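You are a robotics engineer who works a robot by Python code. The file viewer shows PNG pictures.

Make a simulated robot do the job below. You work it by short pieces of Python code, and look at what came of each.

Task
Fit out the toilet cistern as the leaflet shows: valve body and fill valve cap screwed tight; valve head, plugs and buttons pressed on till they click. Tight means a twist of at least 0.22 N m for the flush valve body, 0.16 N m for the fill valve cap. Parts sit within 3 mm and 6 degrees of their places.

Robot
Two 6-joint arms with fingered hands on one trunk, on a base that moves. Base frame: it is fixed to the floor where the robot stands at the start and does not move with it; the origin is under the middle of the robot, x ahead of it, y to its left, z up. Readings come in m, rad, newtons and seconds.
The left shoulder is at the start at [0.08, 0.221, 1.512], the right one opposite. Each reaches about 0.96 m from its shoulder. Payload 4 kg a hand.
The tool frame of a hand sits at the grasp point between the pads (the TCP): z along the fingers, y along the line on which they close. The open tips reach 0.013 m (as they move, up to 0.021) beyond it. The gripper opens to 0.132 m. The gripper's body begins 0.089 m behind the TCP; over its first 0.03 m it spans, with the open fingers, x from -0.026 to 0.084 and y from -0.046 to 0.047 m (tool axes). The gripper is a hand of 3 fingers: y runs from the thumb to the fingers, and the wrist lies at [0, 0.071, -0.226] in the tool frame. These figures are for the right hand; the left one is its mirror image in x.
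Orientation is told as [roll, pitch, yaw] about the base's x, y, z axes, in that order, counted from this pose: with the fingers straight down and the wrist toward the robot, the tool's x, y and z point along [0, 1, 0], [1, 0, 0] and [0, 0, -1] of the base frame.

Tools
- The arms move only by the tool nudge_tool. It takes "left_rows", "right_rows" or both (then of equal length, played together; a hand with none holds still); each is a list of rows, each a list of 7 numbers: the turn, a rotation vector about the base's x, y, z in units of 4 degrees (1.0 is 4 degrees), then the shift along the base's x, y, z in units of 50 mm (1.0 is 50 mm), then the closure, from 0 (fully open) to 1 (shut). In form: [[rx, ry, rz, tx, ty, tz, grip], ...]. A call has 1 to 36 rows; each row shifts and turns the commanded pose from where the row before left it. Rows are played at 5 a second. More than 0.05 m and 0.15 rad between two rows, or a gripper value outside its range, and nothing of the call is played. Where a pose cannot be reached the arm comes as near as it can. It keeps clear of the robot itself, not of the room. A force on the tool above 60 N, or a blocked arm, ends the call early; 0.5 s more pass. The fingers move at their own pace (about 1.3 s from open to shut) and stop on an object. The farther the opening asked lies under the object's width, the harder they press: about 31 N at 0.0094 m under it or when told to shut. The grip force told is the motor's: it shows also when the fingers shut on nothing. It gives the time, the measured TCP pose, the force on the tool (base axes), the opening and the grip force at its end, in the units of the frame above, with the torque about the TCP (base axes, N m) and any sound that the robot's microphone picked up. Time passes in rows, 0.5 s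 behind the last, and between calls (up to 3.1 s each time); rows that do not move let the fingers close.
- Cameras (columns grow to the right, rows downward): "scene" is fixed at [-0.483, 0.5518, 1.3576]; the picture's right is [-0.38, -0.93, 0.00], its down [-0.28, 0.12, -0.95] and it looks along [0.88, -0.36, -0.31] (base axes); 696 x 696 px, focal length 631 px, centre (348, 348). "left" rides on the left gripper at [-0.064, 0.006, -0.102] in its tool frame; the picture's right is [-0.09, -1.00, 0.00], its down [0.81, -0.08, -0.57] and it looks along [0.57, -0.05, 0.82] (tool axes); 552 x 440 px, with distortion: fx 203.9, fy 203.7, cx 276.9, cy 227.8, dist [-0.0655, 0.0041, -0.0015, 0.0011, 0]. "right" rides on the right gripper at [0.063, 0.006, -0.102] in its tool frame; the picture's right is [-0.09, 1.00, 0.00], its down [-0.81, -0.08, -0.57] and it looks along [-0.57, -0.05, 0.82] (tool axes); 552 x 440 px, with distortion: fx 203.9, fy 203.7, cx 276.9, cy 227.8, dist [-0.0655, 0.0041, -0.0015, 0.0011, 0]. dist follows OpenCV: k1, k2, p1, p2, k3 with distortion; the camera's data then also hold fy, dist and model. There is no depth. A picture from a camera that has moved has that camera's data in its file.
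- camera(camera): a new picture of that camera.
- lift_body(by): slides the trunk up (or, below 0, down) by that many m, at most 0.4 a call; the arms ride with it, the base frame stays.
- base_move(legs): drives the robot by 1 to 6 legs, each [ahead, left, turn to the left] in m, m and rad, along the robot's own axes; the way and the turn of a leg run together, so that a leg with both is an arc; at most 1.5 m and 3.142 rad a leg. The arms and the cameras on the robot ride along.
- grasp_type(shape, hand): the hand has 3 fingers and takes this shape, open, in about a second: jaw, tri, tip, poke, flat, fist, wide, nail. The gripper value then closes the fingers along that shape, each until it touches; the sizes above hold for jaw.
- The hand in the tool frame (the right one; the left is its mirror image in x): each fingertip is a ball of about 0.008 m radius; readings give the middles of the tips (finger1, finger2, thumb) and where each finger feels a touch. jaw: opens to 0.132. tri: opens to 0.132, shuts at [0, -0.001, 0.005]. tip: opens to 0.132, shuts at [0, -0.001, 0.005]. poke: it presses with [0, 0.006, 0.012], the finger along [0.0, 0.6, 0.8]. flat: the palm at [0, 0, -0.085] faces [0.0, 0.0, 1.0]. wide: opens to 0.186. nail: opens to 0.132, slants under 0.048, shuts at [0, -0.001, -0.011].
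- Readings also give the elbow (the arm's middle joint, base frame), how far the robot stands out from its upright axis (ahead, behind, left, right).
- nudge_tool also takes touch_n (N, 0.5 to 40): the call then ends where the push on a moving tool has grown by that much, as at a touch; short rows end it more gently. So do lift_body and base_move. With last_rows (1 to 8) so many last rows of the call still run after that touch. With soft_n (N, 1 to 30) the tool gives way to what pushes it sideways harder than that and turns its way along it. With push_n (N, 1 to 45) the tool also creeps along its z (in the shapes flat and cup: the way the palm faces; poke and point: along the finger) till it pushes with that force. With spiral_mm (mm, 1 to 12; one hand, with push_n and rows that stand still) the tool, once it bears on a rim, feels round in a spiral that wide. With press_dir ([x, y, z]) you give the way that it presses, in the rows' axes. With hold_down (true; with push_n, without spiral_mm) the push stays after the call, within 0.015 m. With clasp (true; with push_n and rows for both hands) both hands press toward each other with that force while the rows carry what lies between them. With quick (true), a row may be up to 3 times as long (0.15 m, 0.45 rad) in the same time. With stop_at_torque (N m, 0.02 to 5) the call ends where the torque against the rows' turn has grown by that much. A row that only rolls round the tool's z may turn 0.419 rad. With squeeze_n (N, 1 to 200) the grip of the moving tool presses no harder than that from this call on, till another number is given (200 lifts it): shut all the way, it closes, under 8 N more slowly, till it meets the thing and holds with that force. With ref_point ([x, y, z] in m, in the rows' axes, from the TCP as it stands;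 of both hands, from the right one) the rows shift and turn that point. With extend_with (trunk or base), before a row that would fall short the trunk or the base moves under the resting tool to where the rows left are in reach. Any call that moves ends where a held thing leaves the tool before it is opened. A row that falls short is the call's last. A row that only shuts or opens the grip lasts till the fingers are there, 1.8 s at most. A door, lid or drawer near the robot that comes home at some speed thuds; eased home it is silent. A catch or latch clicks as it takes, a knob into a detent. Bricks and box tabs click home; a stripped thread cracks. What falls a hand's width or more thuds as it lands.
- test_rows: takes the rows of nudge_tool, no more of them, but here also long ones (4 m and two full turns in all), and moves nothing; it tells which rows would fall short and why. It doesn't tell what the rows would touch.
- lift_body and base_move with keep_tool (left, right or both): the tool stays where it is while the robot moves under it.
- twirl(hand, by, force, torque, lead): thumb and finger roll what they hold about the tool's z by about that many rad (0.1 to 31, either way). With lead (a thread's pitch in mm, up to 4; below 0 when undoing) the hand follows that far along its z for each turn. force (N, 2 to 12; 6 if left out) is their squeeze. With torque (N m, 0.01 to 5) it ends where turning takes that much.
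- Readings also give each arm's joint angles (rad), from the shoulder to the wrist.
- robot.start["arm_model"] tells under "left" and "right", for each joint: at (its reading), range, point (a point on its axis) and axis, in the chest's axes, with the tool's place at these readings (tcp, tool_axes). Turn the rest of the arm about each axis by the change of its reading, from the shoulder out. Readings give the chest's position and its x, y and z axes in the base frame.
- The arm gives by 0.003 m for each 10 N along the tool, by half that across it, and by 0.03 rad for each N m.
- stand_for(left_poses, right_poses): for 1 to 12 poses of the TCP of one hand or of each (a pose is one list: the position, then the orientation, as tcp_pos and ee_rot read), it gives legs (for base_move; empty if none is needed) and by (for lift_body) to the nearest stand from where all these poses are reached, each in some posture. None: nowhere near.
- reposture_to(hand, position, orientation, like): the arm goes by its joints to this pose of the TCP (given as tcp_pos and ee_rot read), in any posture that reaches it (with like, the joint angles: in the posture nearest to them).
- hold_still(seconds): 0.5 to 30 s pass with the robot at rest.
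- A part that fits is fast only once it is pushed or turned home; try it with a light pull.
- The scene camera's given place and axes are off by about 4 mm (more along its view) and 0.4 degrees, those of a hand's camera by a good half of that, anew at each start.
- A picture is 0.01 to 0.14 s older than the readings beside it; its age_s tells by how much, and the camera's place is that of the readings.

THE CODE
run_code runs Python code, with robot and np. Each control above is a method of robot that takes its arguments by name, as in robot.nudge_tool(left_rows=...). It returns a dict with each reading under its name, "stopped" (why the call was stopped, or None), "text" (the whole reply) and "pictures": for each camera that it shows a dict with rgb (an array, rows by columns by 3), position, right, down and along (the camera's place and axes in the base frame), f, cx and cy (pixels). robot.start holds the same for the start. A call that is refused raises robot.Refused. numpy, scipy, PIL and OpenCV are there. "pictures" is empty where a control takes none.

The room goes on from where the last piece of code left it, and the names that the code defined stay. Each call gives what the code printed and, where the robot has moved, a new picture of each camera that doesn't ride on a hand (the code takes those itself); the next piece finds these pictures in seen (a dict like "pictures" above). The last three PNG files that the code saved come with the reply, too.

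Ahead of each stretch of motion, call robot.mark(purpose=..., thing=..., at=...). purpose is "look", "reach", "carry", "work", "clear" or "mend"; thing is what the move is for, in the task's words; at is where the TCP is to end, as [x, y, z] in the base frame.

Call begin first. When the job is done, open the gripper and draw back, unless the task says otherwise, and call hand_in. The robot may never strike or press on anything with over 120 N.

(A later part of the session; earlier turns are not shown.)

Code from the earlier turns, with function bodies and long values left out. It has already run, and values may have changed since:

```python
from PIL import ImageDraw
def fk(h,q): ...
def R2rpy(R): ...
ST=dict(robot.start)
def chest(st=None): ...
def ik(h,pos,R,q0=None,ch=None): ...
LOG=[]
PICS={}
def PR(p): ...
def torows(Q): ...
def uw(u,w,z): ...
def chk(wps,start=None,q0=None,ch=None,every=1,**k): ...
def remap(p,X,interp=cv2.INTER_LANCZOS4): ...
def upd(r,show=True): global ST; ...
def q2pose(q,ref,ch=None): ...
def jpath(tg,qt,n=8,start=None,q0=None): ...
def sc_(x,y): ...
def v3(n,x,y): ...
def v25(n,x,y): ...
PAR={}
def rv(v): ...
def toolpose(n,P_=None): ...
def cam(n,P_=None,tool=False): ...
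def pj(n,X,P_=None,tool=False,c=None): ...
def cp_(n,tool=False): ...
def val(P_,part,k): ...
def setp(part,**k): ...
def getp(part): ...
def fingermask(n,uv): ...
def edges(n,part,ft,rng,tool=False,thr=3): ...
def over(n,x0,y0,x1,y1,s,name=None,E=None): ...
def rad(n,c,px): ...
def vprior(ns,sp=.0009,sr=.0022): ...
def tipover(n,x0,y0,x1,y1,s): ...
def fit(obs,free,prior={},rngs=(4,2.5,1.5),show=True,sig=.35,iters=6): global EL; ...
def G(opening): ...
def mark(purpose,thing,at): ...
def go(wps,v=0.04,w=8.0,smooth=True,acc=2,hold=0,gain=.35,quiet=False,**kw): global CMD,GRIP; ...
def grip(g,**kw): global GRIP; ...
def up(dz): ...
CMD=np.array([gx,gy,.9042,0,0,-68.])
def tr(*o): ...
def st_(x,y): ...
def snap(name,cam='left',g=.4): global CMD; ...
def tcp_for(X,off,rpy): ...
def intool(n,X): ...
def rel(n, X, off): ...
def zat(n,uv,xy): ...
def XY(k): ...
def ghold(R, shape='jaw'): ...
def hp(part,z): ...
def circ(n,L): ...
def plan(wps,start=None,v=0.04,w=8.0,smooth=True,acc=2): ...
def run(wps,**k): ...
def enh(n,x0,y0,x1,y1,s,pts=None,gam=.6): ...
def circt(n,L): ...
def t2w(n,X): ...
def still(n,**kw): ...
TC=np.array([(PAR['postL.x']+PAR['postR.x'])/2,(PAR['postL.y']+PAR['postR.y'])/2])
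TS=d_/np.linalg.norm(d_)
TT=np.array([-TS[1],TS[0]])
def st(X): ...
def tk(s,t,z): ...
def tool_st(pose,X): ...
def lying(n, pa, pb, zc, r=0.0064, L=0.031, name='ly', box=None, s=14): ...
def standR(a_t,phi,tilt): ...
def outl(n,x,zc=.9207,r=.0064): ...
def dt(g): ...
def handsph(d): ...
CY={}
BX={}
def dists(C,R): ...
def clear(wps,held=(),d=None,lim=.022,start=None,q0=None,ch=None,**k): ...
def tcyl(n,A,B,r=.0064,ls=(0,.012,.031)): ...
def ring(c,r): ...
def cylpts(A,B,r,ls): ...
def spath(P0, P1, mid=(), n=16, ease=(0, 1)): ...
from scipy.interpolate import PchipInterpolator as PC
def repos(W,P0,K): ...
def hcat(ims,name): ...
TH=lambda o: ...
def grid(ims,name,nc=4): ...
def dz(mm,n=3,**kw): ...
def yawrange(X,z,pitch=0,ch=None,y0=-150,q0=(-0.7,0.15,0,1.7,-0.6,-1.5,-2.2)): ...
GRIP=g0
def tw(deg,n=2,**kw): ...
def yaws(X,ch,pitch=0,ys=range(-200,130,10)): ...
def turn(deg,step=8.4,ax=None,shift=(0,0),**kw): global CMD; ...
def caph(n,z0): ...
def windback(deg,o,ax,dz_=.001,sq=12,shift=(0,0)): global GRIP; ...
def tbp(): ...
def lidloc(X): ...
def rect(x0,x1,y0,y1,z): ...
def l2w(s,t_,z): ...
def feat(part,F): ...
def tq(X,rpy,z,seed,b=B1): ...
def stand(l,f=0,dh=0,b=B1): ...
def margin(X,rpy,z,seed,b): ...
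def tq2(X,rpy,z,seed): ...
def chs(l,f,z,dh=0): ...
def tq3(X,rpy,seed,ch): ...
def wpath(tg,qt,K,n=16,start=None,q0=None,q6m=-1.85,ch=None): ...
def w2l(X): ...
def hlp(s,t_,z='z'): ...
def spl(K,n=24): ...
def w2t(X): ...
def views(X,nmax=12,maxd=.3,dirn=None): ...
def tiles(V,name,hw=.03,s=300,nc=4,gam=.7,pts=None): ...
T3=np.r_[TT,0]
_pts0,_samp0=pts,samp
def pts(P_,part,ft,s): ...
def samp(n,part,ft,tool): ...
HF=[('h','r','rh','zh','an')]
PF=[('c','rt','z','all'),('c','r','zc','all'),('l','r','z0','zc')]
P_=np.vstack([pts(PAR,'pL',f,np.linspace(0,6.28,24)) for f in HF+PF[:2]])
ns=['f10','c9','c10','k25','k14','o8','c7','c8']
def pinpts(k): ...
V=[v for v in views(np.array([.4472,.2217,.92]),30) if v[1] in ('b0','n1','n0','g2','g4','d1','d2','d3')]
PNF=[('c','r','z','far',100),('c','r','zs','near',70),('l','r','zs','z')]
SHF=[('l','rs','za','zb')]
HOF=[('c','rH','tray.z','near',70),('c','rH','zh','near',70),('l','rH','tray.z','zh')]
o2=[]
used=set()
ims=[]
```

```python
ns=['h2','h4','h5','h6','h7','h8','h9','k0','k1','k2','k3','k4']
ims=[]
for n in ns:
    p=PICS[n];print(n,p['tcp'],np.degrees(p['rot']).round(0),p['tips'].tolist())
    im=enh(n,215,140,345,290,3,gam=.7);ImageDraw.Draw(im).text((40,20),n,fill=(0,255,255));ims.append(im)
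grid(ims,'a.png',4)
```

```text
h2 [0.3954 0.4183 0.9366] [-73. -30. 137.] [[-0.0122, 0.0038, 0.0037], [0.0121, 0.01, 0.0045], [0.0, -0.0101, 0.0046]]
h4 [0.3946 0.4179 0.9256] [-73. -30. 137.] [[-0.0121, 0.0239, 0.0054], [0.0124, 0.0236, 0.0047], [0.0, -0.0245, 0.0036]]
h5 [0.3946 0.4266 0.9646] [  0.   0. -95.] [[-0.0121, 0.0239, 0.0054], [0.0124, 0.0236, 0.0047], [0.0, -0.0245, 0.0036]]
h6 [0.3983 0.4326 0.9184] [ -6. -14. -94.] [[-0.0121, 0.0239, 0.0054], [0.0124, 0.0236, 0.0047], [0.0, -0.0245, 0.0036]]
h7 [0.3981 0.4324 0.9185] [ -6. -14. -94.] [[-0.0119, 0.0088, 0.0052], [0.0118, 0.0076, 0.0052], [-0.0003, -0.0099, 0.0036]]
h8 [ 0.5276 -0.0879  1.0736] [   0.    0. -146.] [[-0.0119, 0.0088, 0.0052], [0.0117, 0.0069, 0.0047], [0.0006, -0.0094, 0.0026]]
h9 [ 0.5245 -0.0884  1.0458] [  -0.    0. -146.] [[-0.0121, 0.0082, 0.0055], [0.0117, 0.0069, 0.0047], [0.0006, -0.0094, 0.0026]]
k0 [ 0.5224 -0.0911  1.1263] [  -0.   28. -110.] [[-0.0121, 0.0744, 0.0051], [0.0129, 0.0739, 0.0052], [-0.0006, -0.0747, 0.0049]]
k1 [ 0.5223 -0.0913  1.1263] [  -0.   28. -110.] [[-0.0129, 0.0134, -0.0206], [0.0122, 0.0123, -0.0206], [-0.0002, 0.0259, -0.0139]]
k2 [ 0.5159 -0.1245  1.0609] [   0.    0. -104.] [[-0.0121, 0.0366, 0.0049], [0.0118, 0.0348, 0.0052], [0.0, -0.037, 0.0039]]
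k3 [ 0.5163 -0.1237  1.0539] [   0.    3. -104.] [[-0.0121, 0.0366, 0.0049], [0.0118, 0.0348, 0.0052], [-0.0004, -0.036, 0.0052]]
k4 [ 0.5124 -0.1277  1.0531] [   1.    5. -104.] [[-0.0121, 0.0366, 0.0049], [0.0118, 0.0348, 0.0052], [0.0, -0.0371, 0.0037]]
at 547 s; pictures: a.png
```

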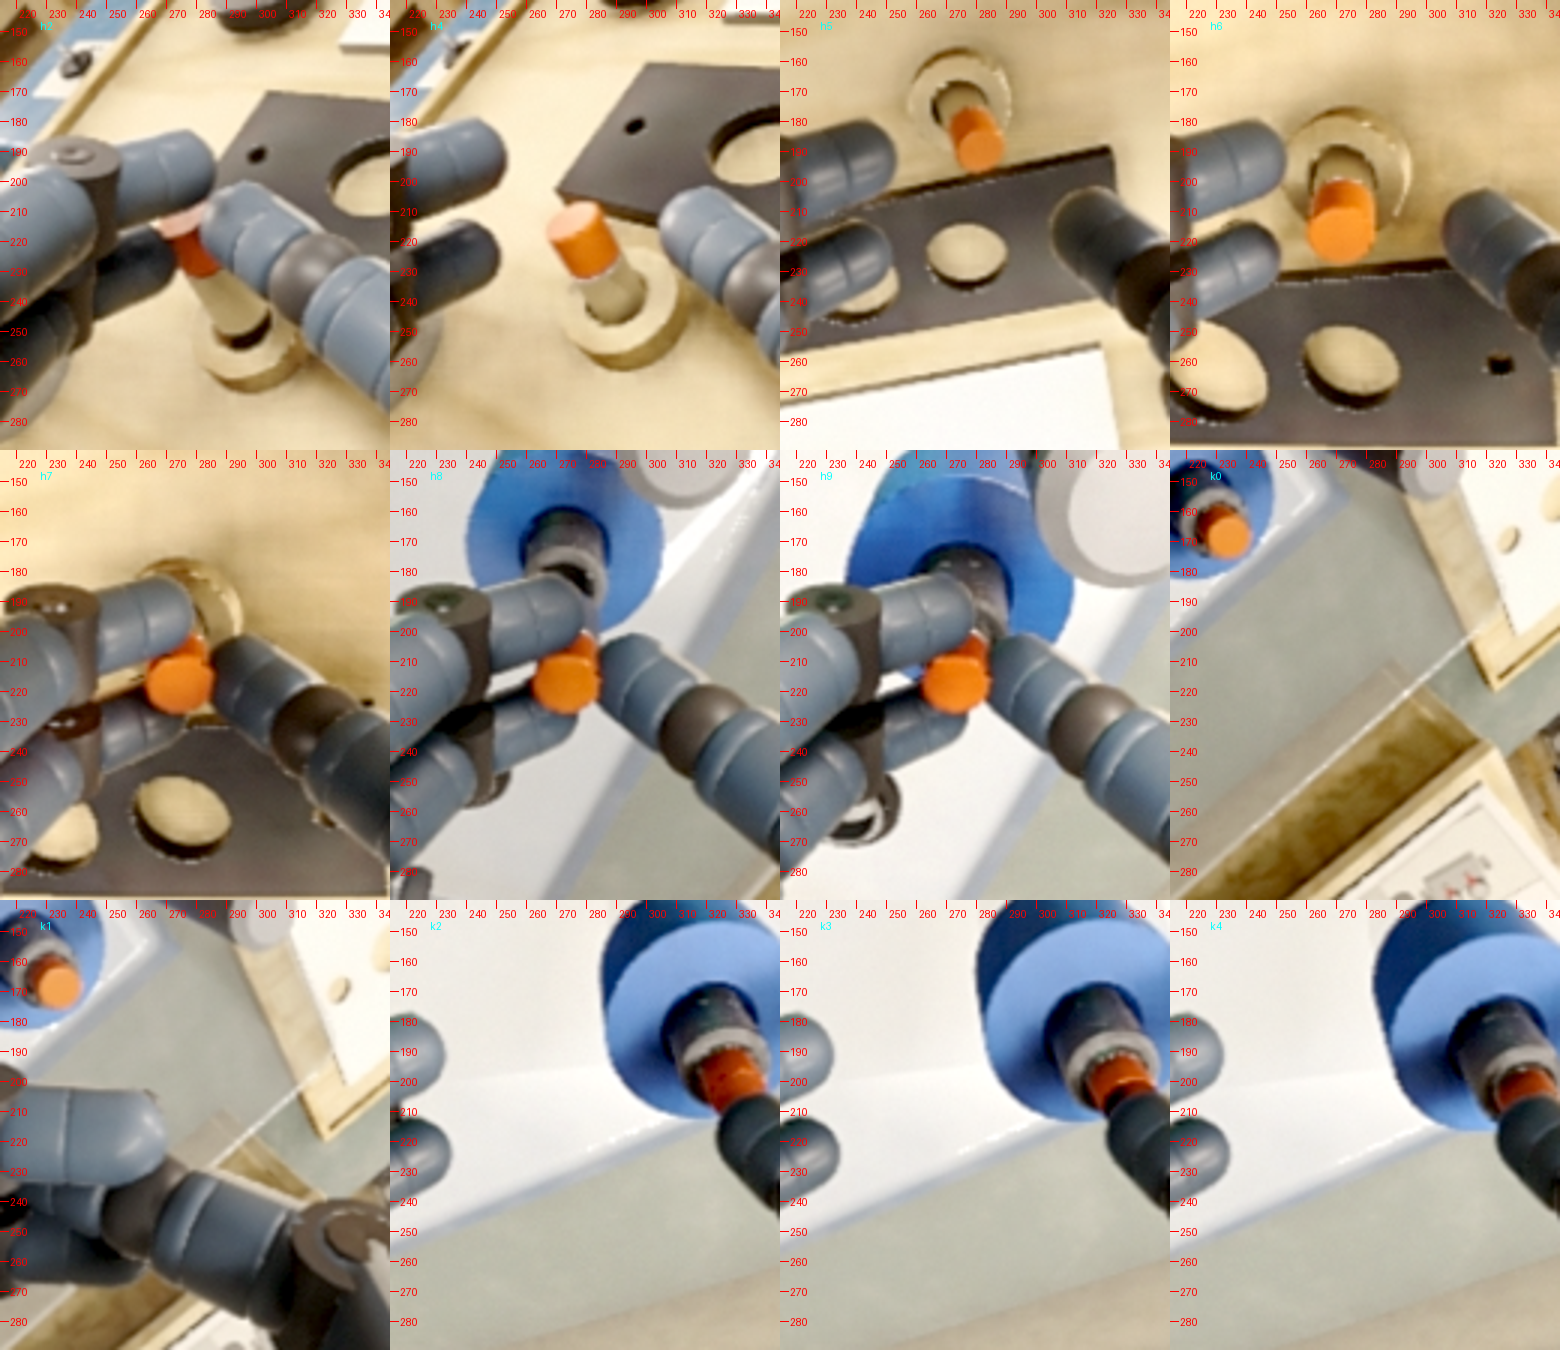

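```python
ns=['m1','m2','m3','m5','m6','m7','h1','h2']
ims=[]
for n in ns:
    p=PICS[n];print(n,p['tcp'],np.degrees(p['rot']).round(0),p['tips'].tolist())
    im=enh(n,215,150,345,290,3,gam=.7);ImageDraw.Draw(im).text((40,20),n,fill=(0,255,255));ims.append(im)
grid(ims,'a.png',4)
print(getp('ol'),getp('or'))
print(type(LOG),len(LOG))
```

```text
m1 [ 0.5858 -0.1037  0.9314] [  8.   0. -77.] [[-0.012, 0.0732, 0.005], [0.0111, 0.0729, 0.0058], [-0.0006, -0.0758, 0.0047]]
m2 [ 0.5941 -0.1383  0.9319] [  8.   0. -77.] [[-0.012, 0.0732, 0.005], [0.0111, 0.0729, 0.0058], [-0.0006, -0.0758, 0.0047]]
m3 [ 0.5732 -0.0882  0.9515] [  3.   0. -66.] [[-0.0122, 0.0221, 0.0047], [0.0119, 0.0229, 0.0061], [0.0004, -0.0232, 0.0056]]
m5 [ 0.5759 -0.1245  0.9652] [  6.   0. -73.] [[-0.0122, 0.0038, 0.0037], [0.0118, 0.0108, 0.0055], [0.001, -0.0105, 0.0039]]
m6 [ 0.5652 -0.1654  1.1202] [  12.    0. -110.] [[-0.0122, 0.0038, 0.0037], [0.0122, 0.0096, 0.0066], [0.0, -0.0111, 0.0034]]
m7 [ 0.5652 -0.1654  1.1202] [  12.    0. -110.] [[-0.0122, 0.0038, 0.0037], [0.0122, 0.0096, 0.0066], [0.0, -0.0111, 0.0034]]
h1 [0.3959 0.4224 0.9498] [-73. -30. 137.] [[-0.0122, 0.0038, 0.0037], [0.0122, 0.0096, 0.0066], [0.0, -0.0101, 0.0046]]
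h2 [0.3954 0.4183 0.9366] [-73. -30. 137.] [[-0.0122, 0.0038, 0.0037], [0.0121, 0.01, 0.0045], [0.0, -0.0101, 0.0046]]
{'x': 0.3941, 'y': 0.4239, 'z': 0.9223, 'z1': 0.9098, 'z0': 0.9, 'r': 0.0064, 'tx': -0.2313, 'ty': 0.129, 'zp': 0.899} {'x': 0.3924, 'y': 0.4235, 'z': 0.9213, 'r': 0.0064, 'z1': 0.908, 'zh': 0.9, 'rh': 0.014}
<class 'list'> 225
at 547 s; pictures: a.png
```

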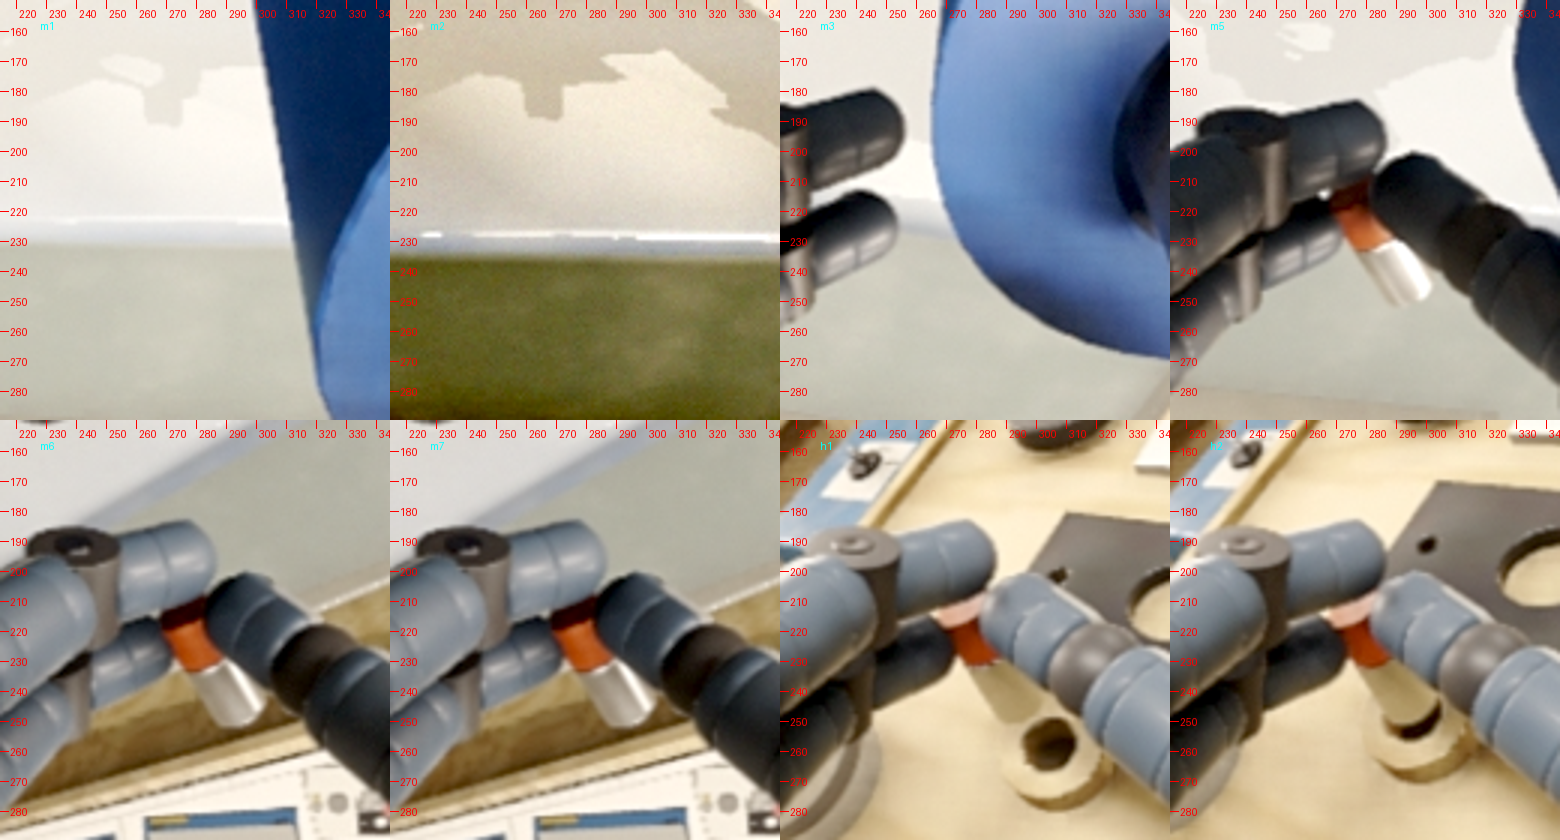

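```python
def pinframe(phi=58,dl=25):
    p,d=np.radians([phi,dl]);xp=np.array([np.cos(d),-np.sin(d),0]);v=np.array([np.sin(d),np.cos(d),0]);u=-np.cos(p)*xp+np.sin(p)*np.array([0,0,1.])
    return np.array([u,v,np.cross(u,v)]).T
FT=pinframe();PT=np.array([.006,0,.0045]);S3=np.r_[TS,0];Z3=np.array([0,0,1.])
def Rins(F=None,roll=0): return rv(T3*np.radians(roll))@np.array([T3,-S3,Z3]).T@(FT if F is None else F).T
def Rpick(h):
    hd=np.array([np.cos(np.radians(h)),np.sin(np.radians(h)),0]);w=-hd;u=-Z3
    return np.array([u,np.cross(w,u),w]).T@FT.T
def pose(X,R,off=PT,ref=None):
    e=np.degrees(R2rpy(R))
    if ref is not None: e[2]+=360*np.round((ref-e[2])/360)
    return np.r_[np.array(X)-R@off,e]
HL_=np.r_[XY('pL'),1.0734];HR_=np.r_[np.array(XY('postR'))+.0005*TT,1.0734]
cp0,cR0=chest()
for z in (1.585,1.5,1.42):
    ch=(np.r_[cp0[:2],z],cR0);print('chest',z)
    for nm,H in (('L',HL_),('R',HR_)):
        for d in (.055,.02):
            p_=pose(H-d*T3,Rins());q,e=ik('left',p_[:3],PR(p_),[-.8,.8,0,1.,0,-1,2.],ch);print('  ',nm,d,p_.round(3),q.round(2),round(e,4),(ch[0]+ch[1]@fk('left',q)[2]).round(2))
    for h in (150,175,198,225,250):
        p_=pose([*XY('pn2'),.9307],Rpick(h));q,e=ik('left',p_[:3],PR(p_),[.4,.5,0,1.4,.5,-1.3,1.6],ch);print('   pick',h,p_.round(3),q.round(2),round(e,4),(ch[0]+ch[1]@fk('left',q)[2]).round(2))
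```

```text
chest 1.585
   L 0.055 [  0.455  -0.061   1.08  -55.415 -21.002  94.046] [-0.93 -0.27  0.    1.99 -0.13 -0.84  1.83] 0.0 [-0.    0.16  1.21]
   L 0.02 [  0.488  -0.05    1.08  -55.415 -21.002  94.046] [-0.84 -0.21  0.    1.94 -0.03 -0.84  1.7 ] 0.0 [0.01 0.14 1.21]
   R 0.055 [  0.568  -0.413   1.08  -55.415 -21.002  94.046] [-1.27  0.87  0.    0.37 -0.74 -0.54  2.63] 0.0 [ 0.21 -0.14  1.37]
   R 0.02 [  0.601  -0.402   1.08  -55.415 -21.002  94.046] [-1.21  0.95  0.    0.21 -0.78 -0.43  2.65] 0.0046 [ 0.24 -0.15  1.4 ]
   pick 150 [ 0.451  0.215  0.932 29.524 12.941 38.424] [-0.13  0.77  0.    0.21  0.07 -1.97  0.65] 0.0129 [0.33 0.16 1.34]
   pick 175 [ 0.453  0.217  0.932 29.524 12.941 63.424] [-0.    0.78  0.    0.21  0.36 -1.91  0.92] 0.0171 [0.33 0.19 1.34]
   pick 198 [ 0.454  0.22   0.932 29.524 12.941 86.424] [ 0.11  0.76  0.    0.21  0.6  -1.81  1.15] 0.0114 [0.32 0.22 1.34]
   pick 225 [  0.453   0.224   0.932  29.524  12.941 113.424] [ 0.23  0.57  0.    0.54  0.85 -1.75  1.49] 0.0 [0.26 0.23 1.29]
   pick 250 [  0.451   0.226   0.932  29.524  12.941 138.424] [ 0.33  0.33  0.    0.95  1.01 -1.59  1.81] 0.0 [0.18 0.21 1.24]
chest 1.5
   L 0.055 [  0.455  -0.061   1.08  -55.415 -21.002  94.046] [-0.93 -0.23  0.    2.21 -0.11 -1.1   1.79] 0.0 [0.01 0.15 1.13]
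   L 0.02 [  0.488  -0.05    1.08  -55.415 -21.002  94.046] [-0.84 -0.18  0.    2.15 -0.02 -1.1   1.69] 0.0 [0.02 0.14 1.13]
   R 0.055 [  0.568  -0.413   1.08  -55.415 -21.002  94.046] [-1.27  0.73  0.    0.89 -0.47 -0.85  2.29] 0.0 [ 0.2  -0.12  1.25]
   R 0.02 [  0.601  -0.402   1.08  -55.415 -21.002  94.046] [-1.22  0.78  0.    0.81 -0.44 -0.8   2.25] 0.0 [ 0.22 -0.12  1.26]
   pick 150 [ 0.451  0.215  0.932 29.524 12.941 38.424] [-0.13  0.93  0.    0.03  0.09 -2.01  0.71] 0.0291 [0.37 0.16 1.31]
   pick 175 [ 0.453  0.217  0.932 29.524 12.941 63.424] [-0.    0.95  0.    0.03  0.38 -2.01  0.96] 0.0146 [0.36 0.2  1.31]
   pick 198 [ 0.454  0.22   0.932 29.524 12.941 86.424] [ 0.11  0.84  0.    0.23  0.64 -2.01  1.26] 0.0223 [0.33 0.23 1.28]
   pick 225 [  0.453   0.224   0.932  29.524  12.941 113.424] [ 0.23  0.42  0.    1.06  0.94 -1.98  1.79] 0.0 [0.21 0.21 1.17]
   pick 250 [  0.451   0.226   0.932  29.524  12.941 138.424] [ 0.33  0.25  0.    1.31  1.03 -1.74  2.05] 0.0 [0.16 0.19 1.15]
chest 1.42
   L 0.055 [  0.455  -0.061   1.08  -55.415 -21.002  94.046] [-0.93 -0.13  0.    2.37 -0.1  -1.36  1.76] 0.0 [0.04 0.13 1.04]
   L 0.02 [  0.488  -0.05    1.08  -55.415 -21.002  94.046] [-0.84 -0.08  0.    2.32 -0.02 -1.36  1.68] 0.0 [0.06 0.12 1.04]
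   R 0.055 [  0.568  -0.413   1.08  -55.415 -21.002  94.046] [-1.27  0.75  0.    1.1  -0.41 -1.05  2.18] 0.0 [ 0.2  -0.12  1.17]
   R 0.02 [  0.601  -0.402   1.08  -55.415 -21.002  94.046] [-1.22  0.78  0.    1.03 -0.37 -1.01  2.13] 0.0 [ 0.22 -0.12  1.18]
   pick 150 [ 0.451  0.215  0.932 29.524 12.941 38.424] [-0.14  1.    0.    0.03  0.11 -2.01  0.83] 0.09 [0.38 0.16 1.25]
   pick 175 [ 0.453  0.217  0.932 29.524 12.941 63.424] [-0.02  1.02  0.    0.03  0.41 -2.01  1.12] 0.068 [0.38 0.2  1.26]
   pick 198 [ 0.454  0.22   0.932 29.524 12.941 86.424] [ 0.1   1.02  0.    0.03  0.65 -2.01  1.33] 0.0535 [0.37 0.24 1.26]
   pick 225 [  0.453   0.224   0.932  29.524  12.941 113.424] [ 0.24  0.36  0.    1.37  1.04 -2.01  2.04] 0.0282 [0.2  0.2  1.08]
   pick 250 [  0.451   0.226   0.932  29.524  12.941 138.424] [ 0.33  0.25  0.    1.54  1.08 -1.86  2.26] 0.0 [0.16 0.19 1.07]
at 547 s; pictures: none, as the robot has not moved
```

```python
for k in ('pipe','float','basket','cup','stem','piston','body','cap','tube','head'): CY.pop(k,None)
for k in ('wF','wB','wL','wR','tankfloor'): BX.pop(k,None)
ta=np.radians(17.93)
BX['tank']=(list(TC),ta,(.09,.205),.88,1.065);BX['block']=(tk(.03,0,0)[:2],ta,(.025,.05),1.06,1.085)
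CY['pegL']=[*tk(-.0315,0,0)[:2],.006,1.06,1.103];CY['pegR']=[*tk(.0915,0,0)[:2],.006,1.06,1.103]
CY['postL']=[*XY('pL'),.01,1.06,1.0865];CY['postR'][4]=1.0865
for k,n in (('pin1','pn1'),('pin2','pn2')): CY[k]=[*XY(n),.008,.92,.9352];CY[k+'H']=[*XY(n),.011,.89,.9052]
PK=pose([*XY('pn2'),.9307],Rpick(245));print(PK)
PRE=PK.copy();PRE[2]+=.03
g0=G(.074);g1=G(.032)
S0=CMD.copy()
K=[list(S0)+[g0],list(S0[:2])+[1.102,0,0,27,g0],[.562,-.215,1.128,0,0,50,g0],[.52,-.08,1.15,5,2,90,g0],[.47,.10,1.08,20,8,118,g1],[PRE[0],PRE[1]-.008,1.0,*PRE[3:],g1],list(PRE)+[g1]]
def spl(K,n=24):
    K=np.array(K,float);d=np.r_[0,np.cumsum([max(np.linalg.norm(a[:3]-b[:3])/.04,np.abs(a[3:6]-b[3:6]).max()/8,1e-3) for a,b in zip(K[:-1],K[1:])])]
    return [list(w) for w in PC(d,K)(np.linspace(0,d[-1],n+1)[1:])]
W=spl(K);G_=GRIP;GRIP=g0
clear(W,lim=.04)
rows=torows(plan(W));print(len(rows),robot.test_rows(left_rows=rows)['text'])
for nm,H in (('L',HL_),('R',HR_)):
    W2=W[3::4]+[list(PK),list(PRE+[0,0,.1,0,0,0]),list(pose(H-.06*T3+[0,0,.05],Rins())),list(pose(H-.06*T3,Rins())),list(pose(H-.015*T3,Rins()))]
    rows=torows(plan(W2,v=.08,w=14,acc=0));print(nm,len(rows),robot.test_rows(left_rows=rows)['text'])
GRIP=G_
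```

```text
[  0.4516   0.2259   0.9316  29.5239  12.9414 133.4236]
  clear: {'tank': (4, 0.0), 'block': (10, 0.05), 'pin2': (13, 1.0), 'pin1': (14, 1.0), 'pegL': (24, 0.23), 'postL': (29, 0.6), 'pin2H': (36, 1.0), 'pin1H': (36, 1.0), 'red': (39, 1.0)} ik err 0.0 q4min 0.48 q6 -1.97 q7 0.89 2.27 rows 21
21 every row is in reach
left fingertips at the last pose, as now bent (base frame): [[0.438, 0.252, 0.943], [0.421, 0.239, 0.954], [0.471, 0.203, 0.964]]
L 21 every row is in reach
left fingertips at the last pose, as now bent (base frame): [[0.501, -0.022, 1.096], [0.487, -0.016, 1.077], [0.496, -0.076, 1.066]]
R 22 every row is in reach
left fingertips at the last pose, as now bent (base frame): [[0.614, -0.374, 1.096], [0.6, -0.368, 1.077], [0.609, -0.429, 1.065]]
at 547 s; pictures: scene
```

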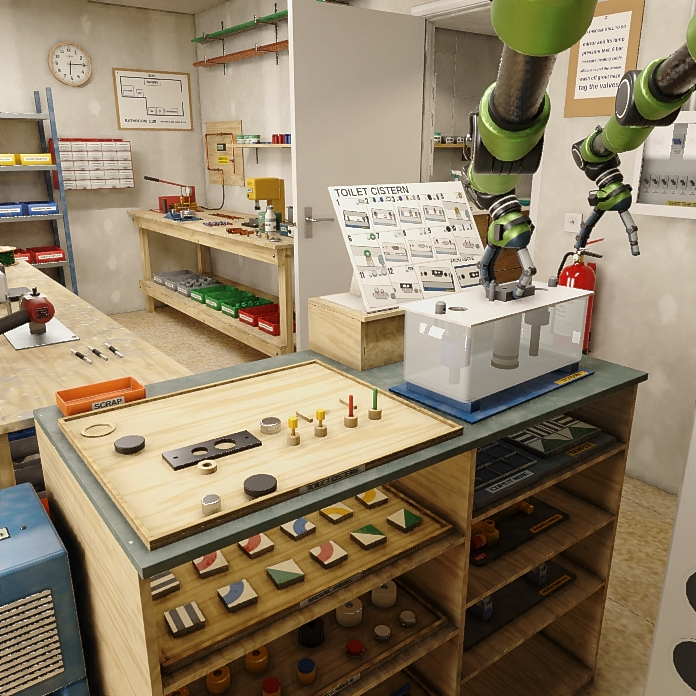

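```python
PK=pose([*XY('pn1'),.9307],Rpick(245));PRE=PK.copy();PRE[2]+=.025
K=[list(S0)+[g0],list(S0[:2])+[1.102,0,0,27,g0],[.562,-.215,1.128,0,0,50,g0],[.52,-.07,1.15,5,2,90,g0],[.46,.13,1.08,20,8,118,g1],[PRE[0],PRE[1]-.008,1.0,*PRE[3:],g1],list(PRE)+[g1]]
W=spl(K);G_=GRIP;GRIP=g0
clear(W+[list(PK)],lim=.04);GRIP=G_
mark('clear','lid',[S0[0],S0[1],1.128])
grip(g0)
mark('reach','yellow pin',PK)
run(W)
p=snap('e0');snap('e0s',cam='scene')
enh('e0',0,0,552,440,2,pts=pj('e0',pinpts('pn1')),gam=.9).save('a.png')
```

```text
clear: {'tank': (4, 0.0), 'pin1': (8, 0.99), 'block': (10, 0.05), 'pin1H': (11, 1.0), 'tray': (18, 1.0), 'pin2': (23, 1.0), 'pegL': (24, 0.2), 'table': (28, 1.0), 'pin2H': (31, 1.0), 'postL': (35, 0.55), 'btnL': (39, 1.0)} ik err 0.0 q4min 0.48 q6 -1.97 q7 0.89 2.25 rows 24
t 548.0 pos [ 0.5679 -0.2258  1.0806] rpy [ 0.29 -0.4  17.7 ] F [0.1, -0.5, 1.2] M [-0.02, -0.01, 0.03] open 0.0737 gf 0.0 | stopped: None | left joints allow a turn about the tool's z of: [0.175, -2.094]
   tips [[-0.0119, 0.0459, 0.0052], [0.0122, 0.0449, 0.0043], [0.0003, -0.0462, 0.003]]
t 554.1 pos [0.4388 0.2784 0.9553] rpy [ 29.28  12.83 133.33] F [-0.8, -0.2, -1.0] M [-0.01, 0.01, -0.01] open 0.0328 gf 0.1 | stopped: None | left joints allow a turn about the tool's z of: [0.349, -1.222]
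   err mm [ 1.  -0.4 -1.3] deg [ 0.24 -0.1  -0.04] q [0.412, 0.36, 0.0, 1.065, 0.972, -1.806, 1.834] chest z 1.5573
  snap e0 cam-derived - cmd [ 0.2  1.2 -1.8] [ 0.11 -0.06 -0.15]
at 554 s; pictures: scene, a.png
```

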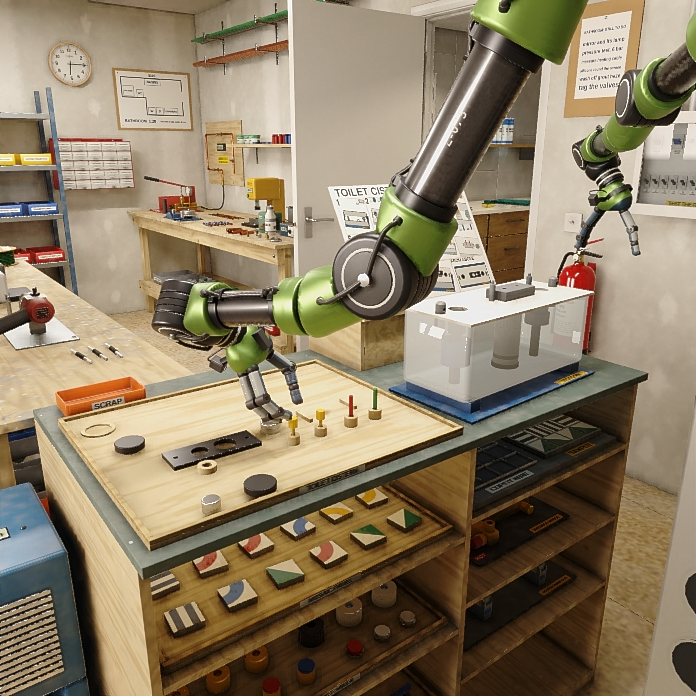

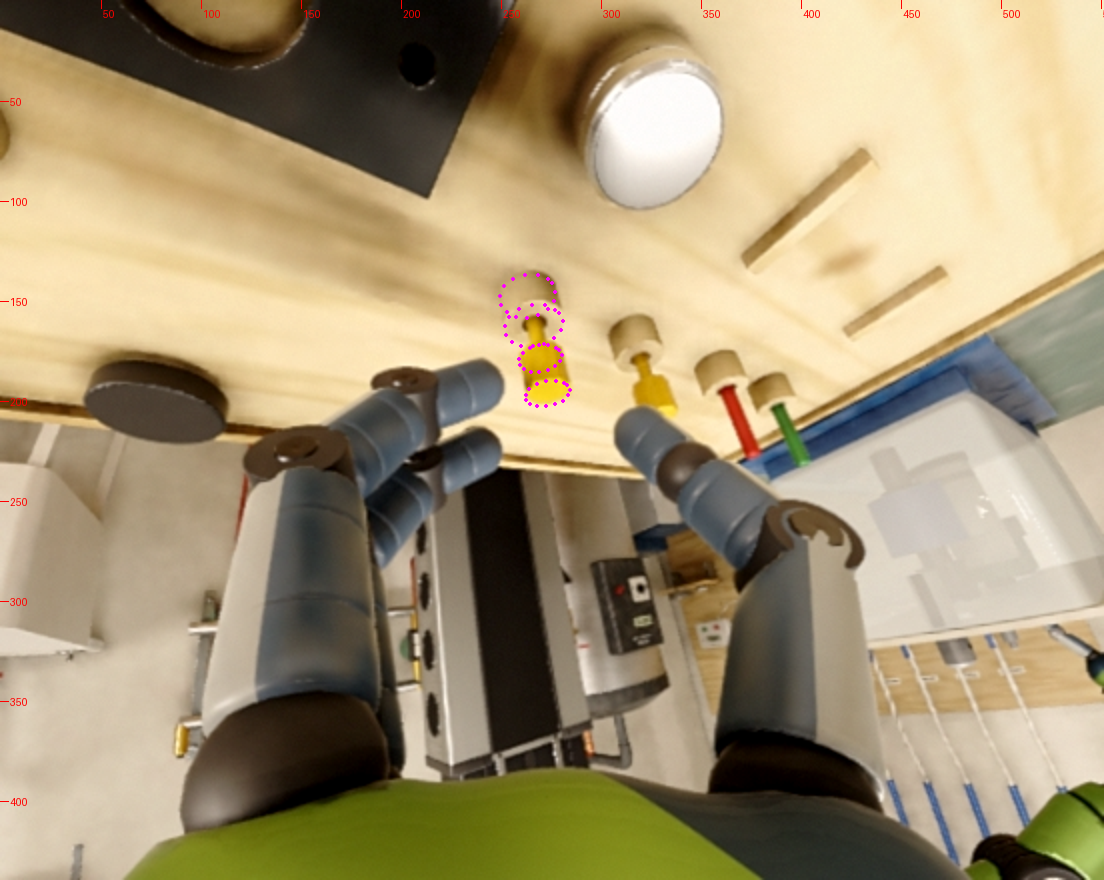

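```python
E,res=fit([('e0','pn1',PNF+SHF+HOF),('e0','pn2',SHF+HOF)],[],vprior(['e0'],.0015,.003),rngs=(3,2,1.5))
over('e0',230,125,350,225,9,'a.png')
t,R=toolpose('e0');print(t+R@PT,XY('pn1'),R@FT[:,0],ST['left_fingertips'])
```

```text
rms 0.33 n 196
  v.e0 0=-0.0015(0.3) 1=-0.0010(0.3) 2=0.0002(0.3) 3=-0.0001(2.3) 4=-0.0005(2.6) 5=0.0000(2.2)
[0.4311 0.2732 0.9548] [0.4325338055865995, 0.2735220345723602] [ 0.0018  0.003  -1.    ] [[-0.0121, 0.0249, 0.0048], [0.0122, 0.0253, 0.0051], [-0.0001, -0.026, 0.0043]]
at 554 s; pictures: a.png
```

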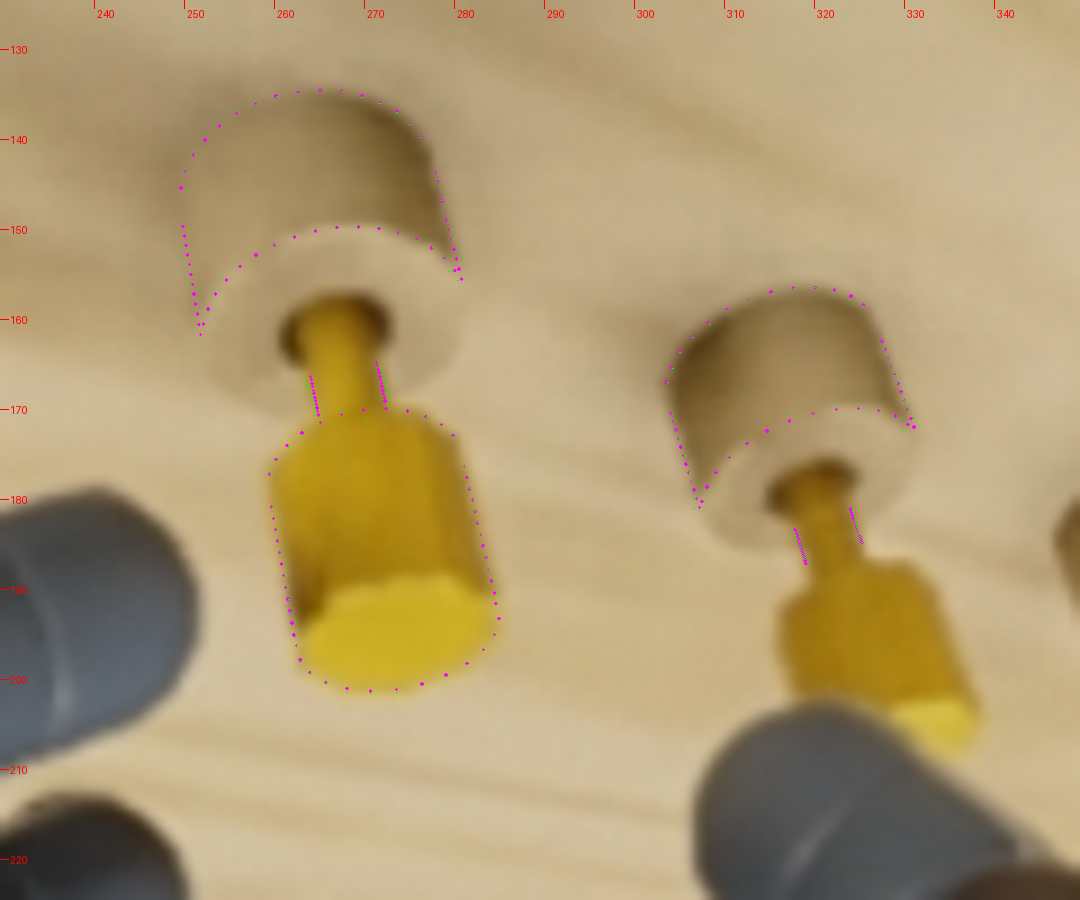

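```python
def rel3(n,X,off):
    t,R=toolpose(n);return list(CMD[:3]+np.array(X)-(t+R@np.array(off)))
PT=np.array([.006,-.0003,.0047])
PG=PT-.0004*FT[:,2]
go([rel3('e0',[*XY('pn1'),.9297],PG)],v=.012)
p=snap('e1')
E,res=fit([('e1','pn1',PNF+SHF+HOF),('e1','pn2',SHF+HOF)],[],vprior(['e1'],.0015,.003),rngs=(3,2,1.5))
over('e1',230,145,350,245,9,'a.png')
t,R=toolpose('e1');print('pin point in pin axes, from the pinch',(FT.T@(R.T@(np.r_[XY('pn1'),.9297]-t)-PT)*1e3).round(1))
```

```text
t 555.5 pos [0.4396 0.2788 0.9295] rpy [ 29.28  12.83 133.33] F [0.7, -0.5, -0.1] M [-0.01, 0.01, -0.03] open 0.0328 gf 0.0 | stopped: None | left joints allow a turn about the tool's z of: [0.698, -1.222]
   err mm [ 0.4 -1.4 -1.5] deg [ 0.24 -0.1  -0.04] q [0.412, 0.393, 0.0, 0.937, 0.956, -1.752, 1.756] chest z 1.5573
  snap e1 cam-derived - cmd [-1.8  0.6  0.5] [ 0.08 -0.06 -0.06]
rms 0.27 n 175
  v.e1 0=-0.0008(0.2) 1=-0.0018(0.3) 2=-0.0010(0.2) 3=0.0004(2.3) 4=-0.0005(2.6) 5=0.0002(2.3)
pin point in pin axes, from the pinch [-0.5 -0.1  0.4]
at 556 s; pictures: scene, a.png
```

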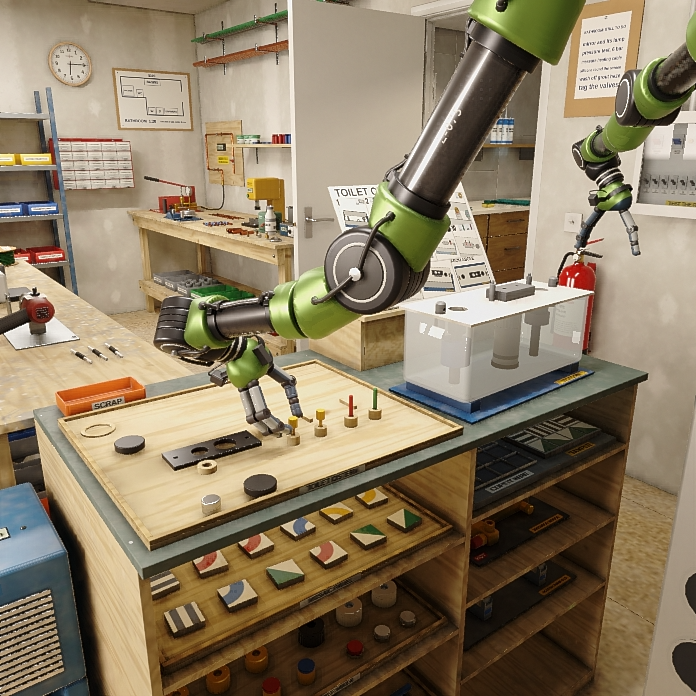

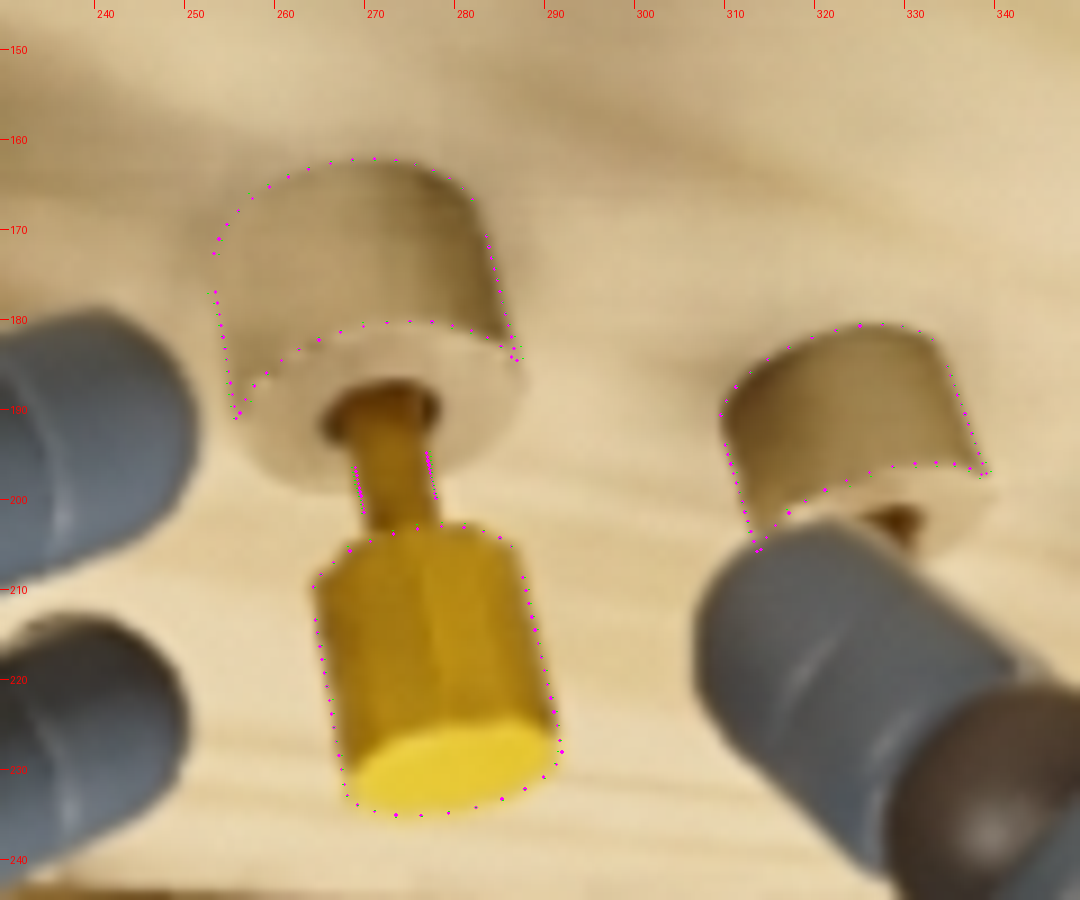

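```python
grip(G(.003),squeeze_n=10)
p=snap('e2')
enh('e2',230,145,350,245,9,pts=pj('e1',pinpts('pn1')),gam=.8).save('a.png')
```

```text
t 556.7 pos [0.4395 0.2787 0.9294] rpy [ 29.28  12.83 133.33] F [0.4, 0.4, -0.6] M [0.0, 0.0, -0.02] open 0.0096 gf 10.5 | stopped: None | left joints allow a turn about the tool's z of: [0.698, -1.222]
   touch [None, [0.0091, 0.0097, 0.0038], [0.0036, -0.0043, 0.0031]]
   tips [[-0.0123, 0.0058, 0.0019], [0.0127, 0.0154, 0.0051], [-0.0001, -0.0103, 0.003]]
  snap e2 cam-derived - cmd [-1.1  0.2  0.3] [ 0.09 -0.06 -0.04]
at 557 s; pictures: scene, a.png
```

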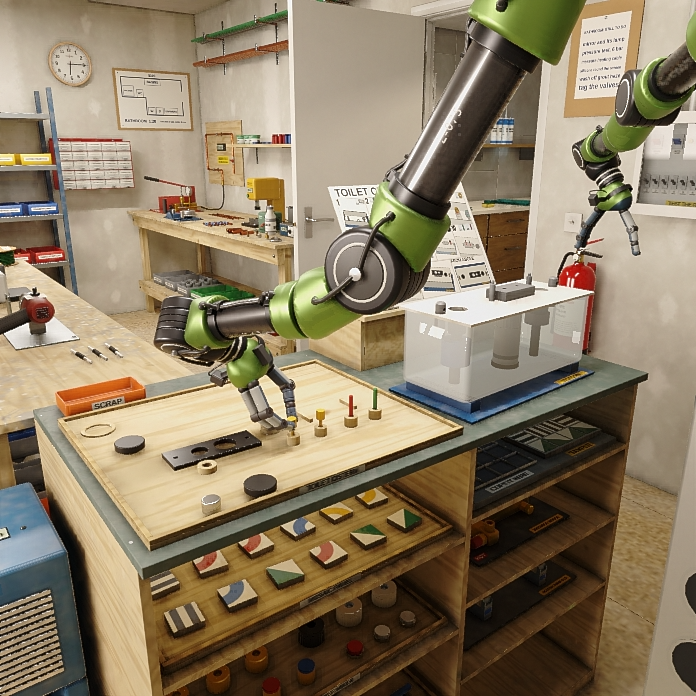

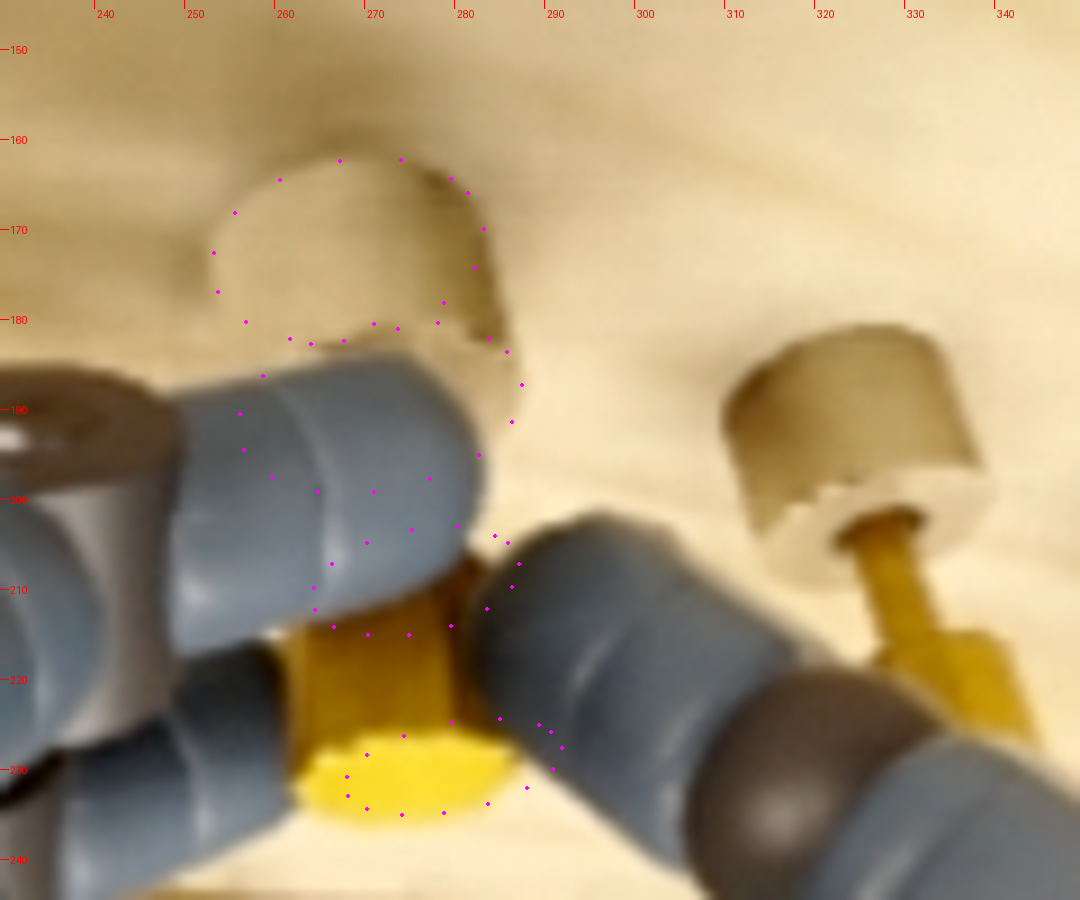

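```python
mark('carry','yellow pin',pose(HL_-.022*T3,Rins()))
go([up(.045)],v=.015)
p=snap('e3');print(ST['left_fingertips'])
enh('e3',230,145,330,245,9,gam=.8).save('a.png')
```

```text
t 558.4 pos [0.4389 0.2793 0.9763] rpy [ 29.62  12.95 133.38] F [-0.8, 0.6, 0.1] M [0.0, 0.0, -0.02] open 0.0092 gf 10.0 | stopped: None | left joints allow a turn about the tool's z of: [0.349, -1.047]
   touch [None, [0.0094, 0.0104, 0.0053], [0.0037, -0.0052, 0.0041]]
   err mm [ 0.8 -1.3  0. ] deg [-0.07  0.06 -0.06] q [0.412, 0.353, 0.0, 1.134, 0.99, -1.843, 1.89] chest z 1.5573
  snap e3 cam-derived - cmd [ 0.4 -0.1 -1.7] [ 0.06  0.02 -0.1 ]
[[-0.0123, 0.0058, 0.0019], [0.0127, 0.0154, 0.0051], [-0.0003, -0.0105, 0.0027]]
at 558 s; pictures: scene, a.png
```

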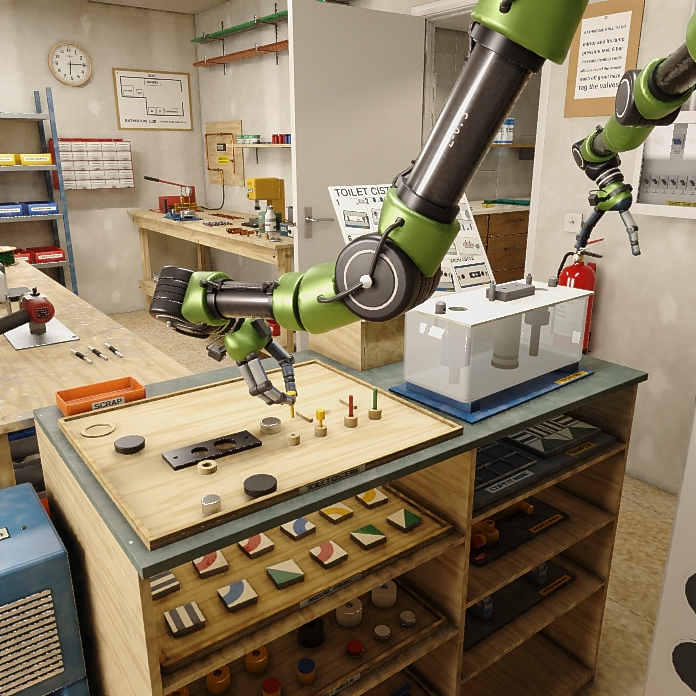

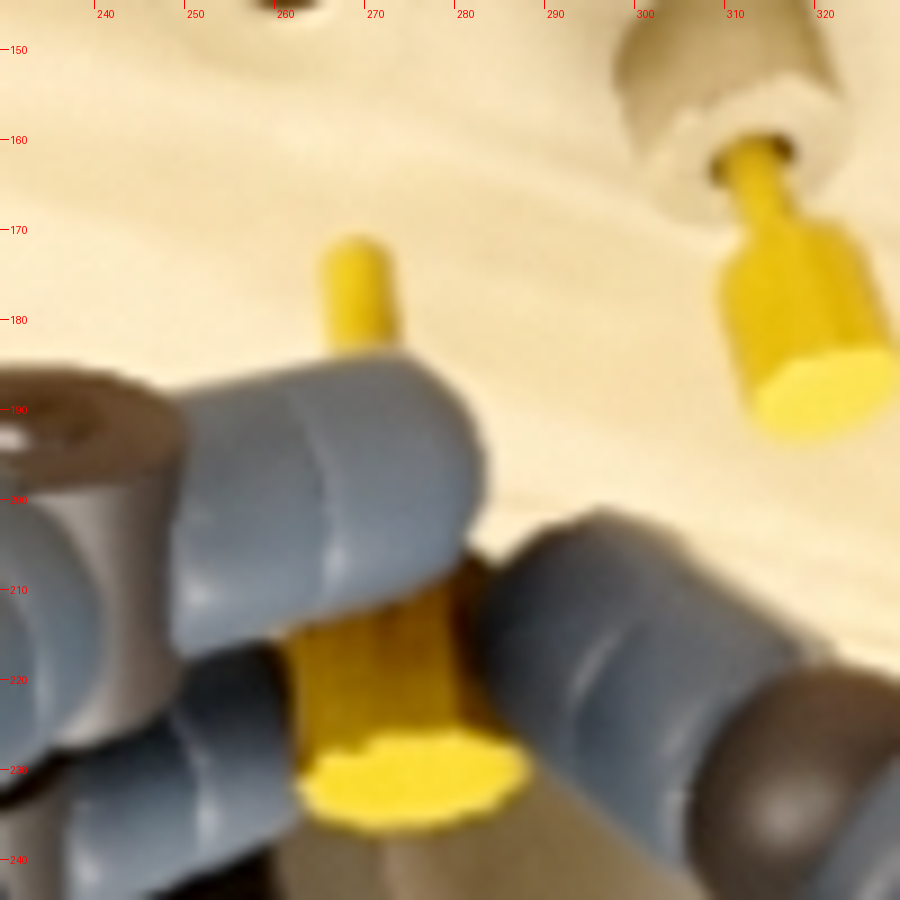

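```python
_pts1,_samp1=pts,samp
def pts(P_,part,ft,s):
    L=_pts1(P_,part,ft,s)
    return L+[0,0,P_[part+'.dz']] if part+'.dz' in P_ else L
def samp(n,part,ft,tool):
    if part+'.dz' in PAR and ft[0] in 'cl':
        o,R=cam(n,None,tool);o=(o-[PAR[part+'.x'],PAR[part+'.y'],PAR[part+'.dz']])@rv([PAR[part+'.tx'],PAR[part+'.ty'],0])
        az=np.arctan2(o[1],o[0]);D=np.hypot(o[0],o[1])
        if ft[0]=='c':
            hw=np.radians(ft[4] if len(ft)>4 else 80)
            a={'far':(az+np.pi-hw,az+np.pi+hw),'near':(az-hw,az+hw),'all':(0,2*np.pi)}[ft[3]] if isinstance(ft[3],str) else az+np.radians(ft[3])
            s=np.linspace(a[0],a[1],60);L=np.linalg.norm(np.diff(pj(n,pts(PAR,part,ft,s),tool=tool),axis=0),axis=1).sum()
            s=np.linspace(a[0],a[1],int(np.clip(L/2,5,70)));return s,s+1e-3
        b=np.arccos(min(1,val(PAR,part,ft[1])/D));s=np.array([[az+sg*b,k] for sg in (1,-1) for k in np.linspace(.1,.9,7)]);return s,s+[0,1e-3]
    return _samp1(n,part,ft,tool)
def setaxis(part,X,u,**k):
    u=np.array(u)/np.linalg.norm(u);a=np.cross([0,0,1.],u);a=a/max(np.linalg.norm(a),1e-9)*np.arccos(u[2])
    setp(part,x=X[0],y=X[1],dz=X[2],tx=a[0],ty=a[1],zp=0,**k)
def getaxis(part): return np.array([PAR[part+'.x'],PAR[part+'.y'],PAR[part+'.dz']]),rv([PAR[part+'.tx'],PAR[part+'.ty'],0])[:,2]
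t,R=toolpose('e1');tip0=R.T@(np.r_[XY('pn1'),.8902]-t);c0=np.array([.0065,.0026,.0042]);u0=(tip0-c0)/np.linalg.norm(tip0-c0)
print(tip0,FT.T@u0)
setaxis('hq',tip0-.045*u0,u0,r=.0076,rs=.0029,rt=.0017,L=.045,La=.0365,Lb=.0425,Lh=.015)
QF=[('c','r',0,'all'),('l','rs','La','Lb'),('c','rt','L','near',70)]
P_=np.vstack([pts(PAR,'hq',f,np.linspace(0,6.28,20)) for f in [QF[0],QF[2],('c','r','Lh'),('c','rs','Lb')]])
enh('e3',245,160,305,245,11,pts=pj('e3',P_,tool=True),gam=.8).save('a.png')
```

```text
[-0.0129  0.0085  0.0377] [ 0.9971 -0.074  -0.0181]
at 558 s; pictures: a.png
```

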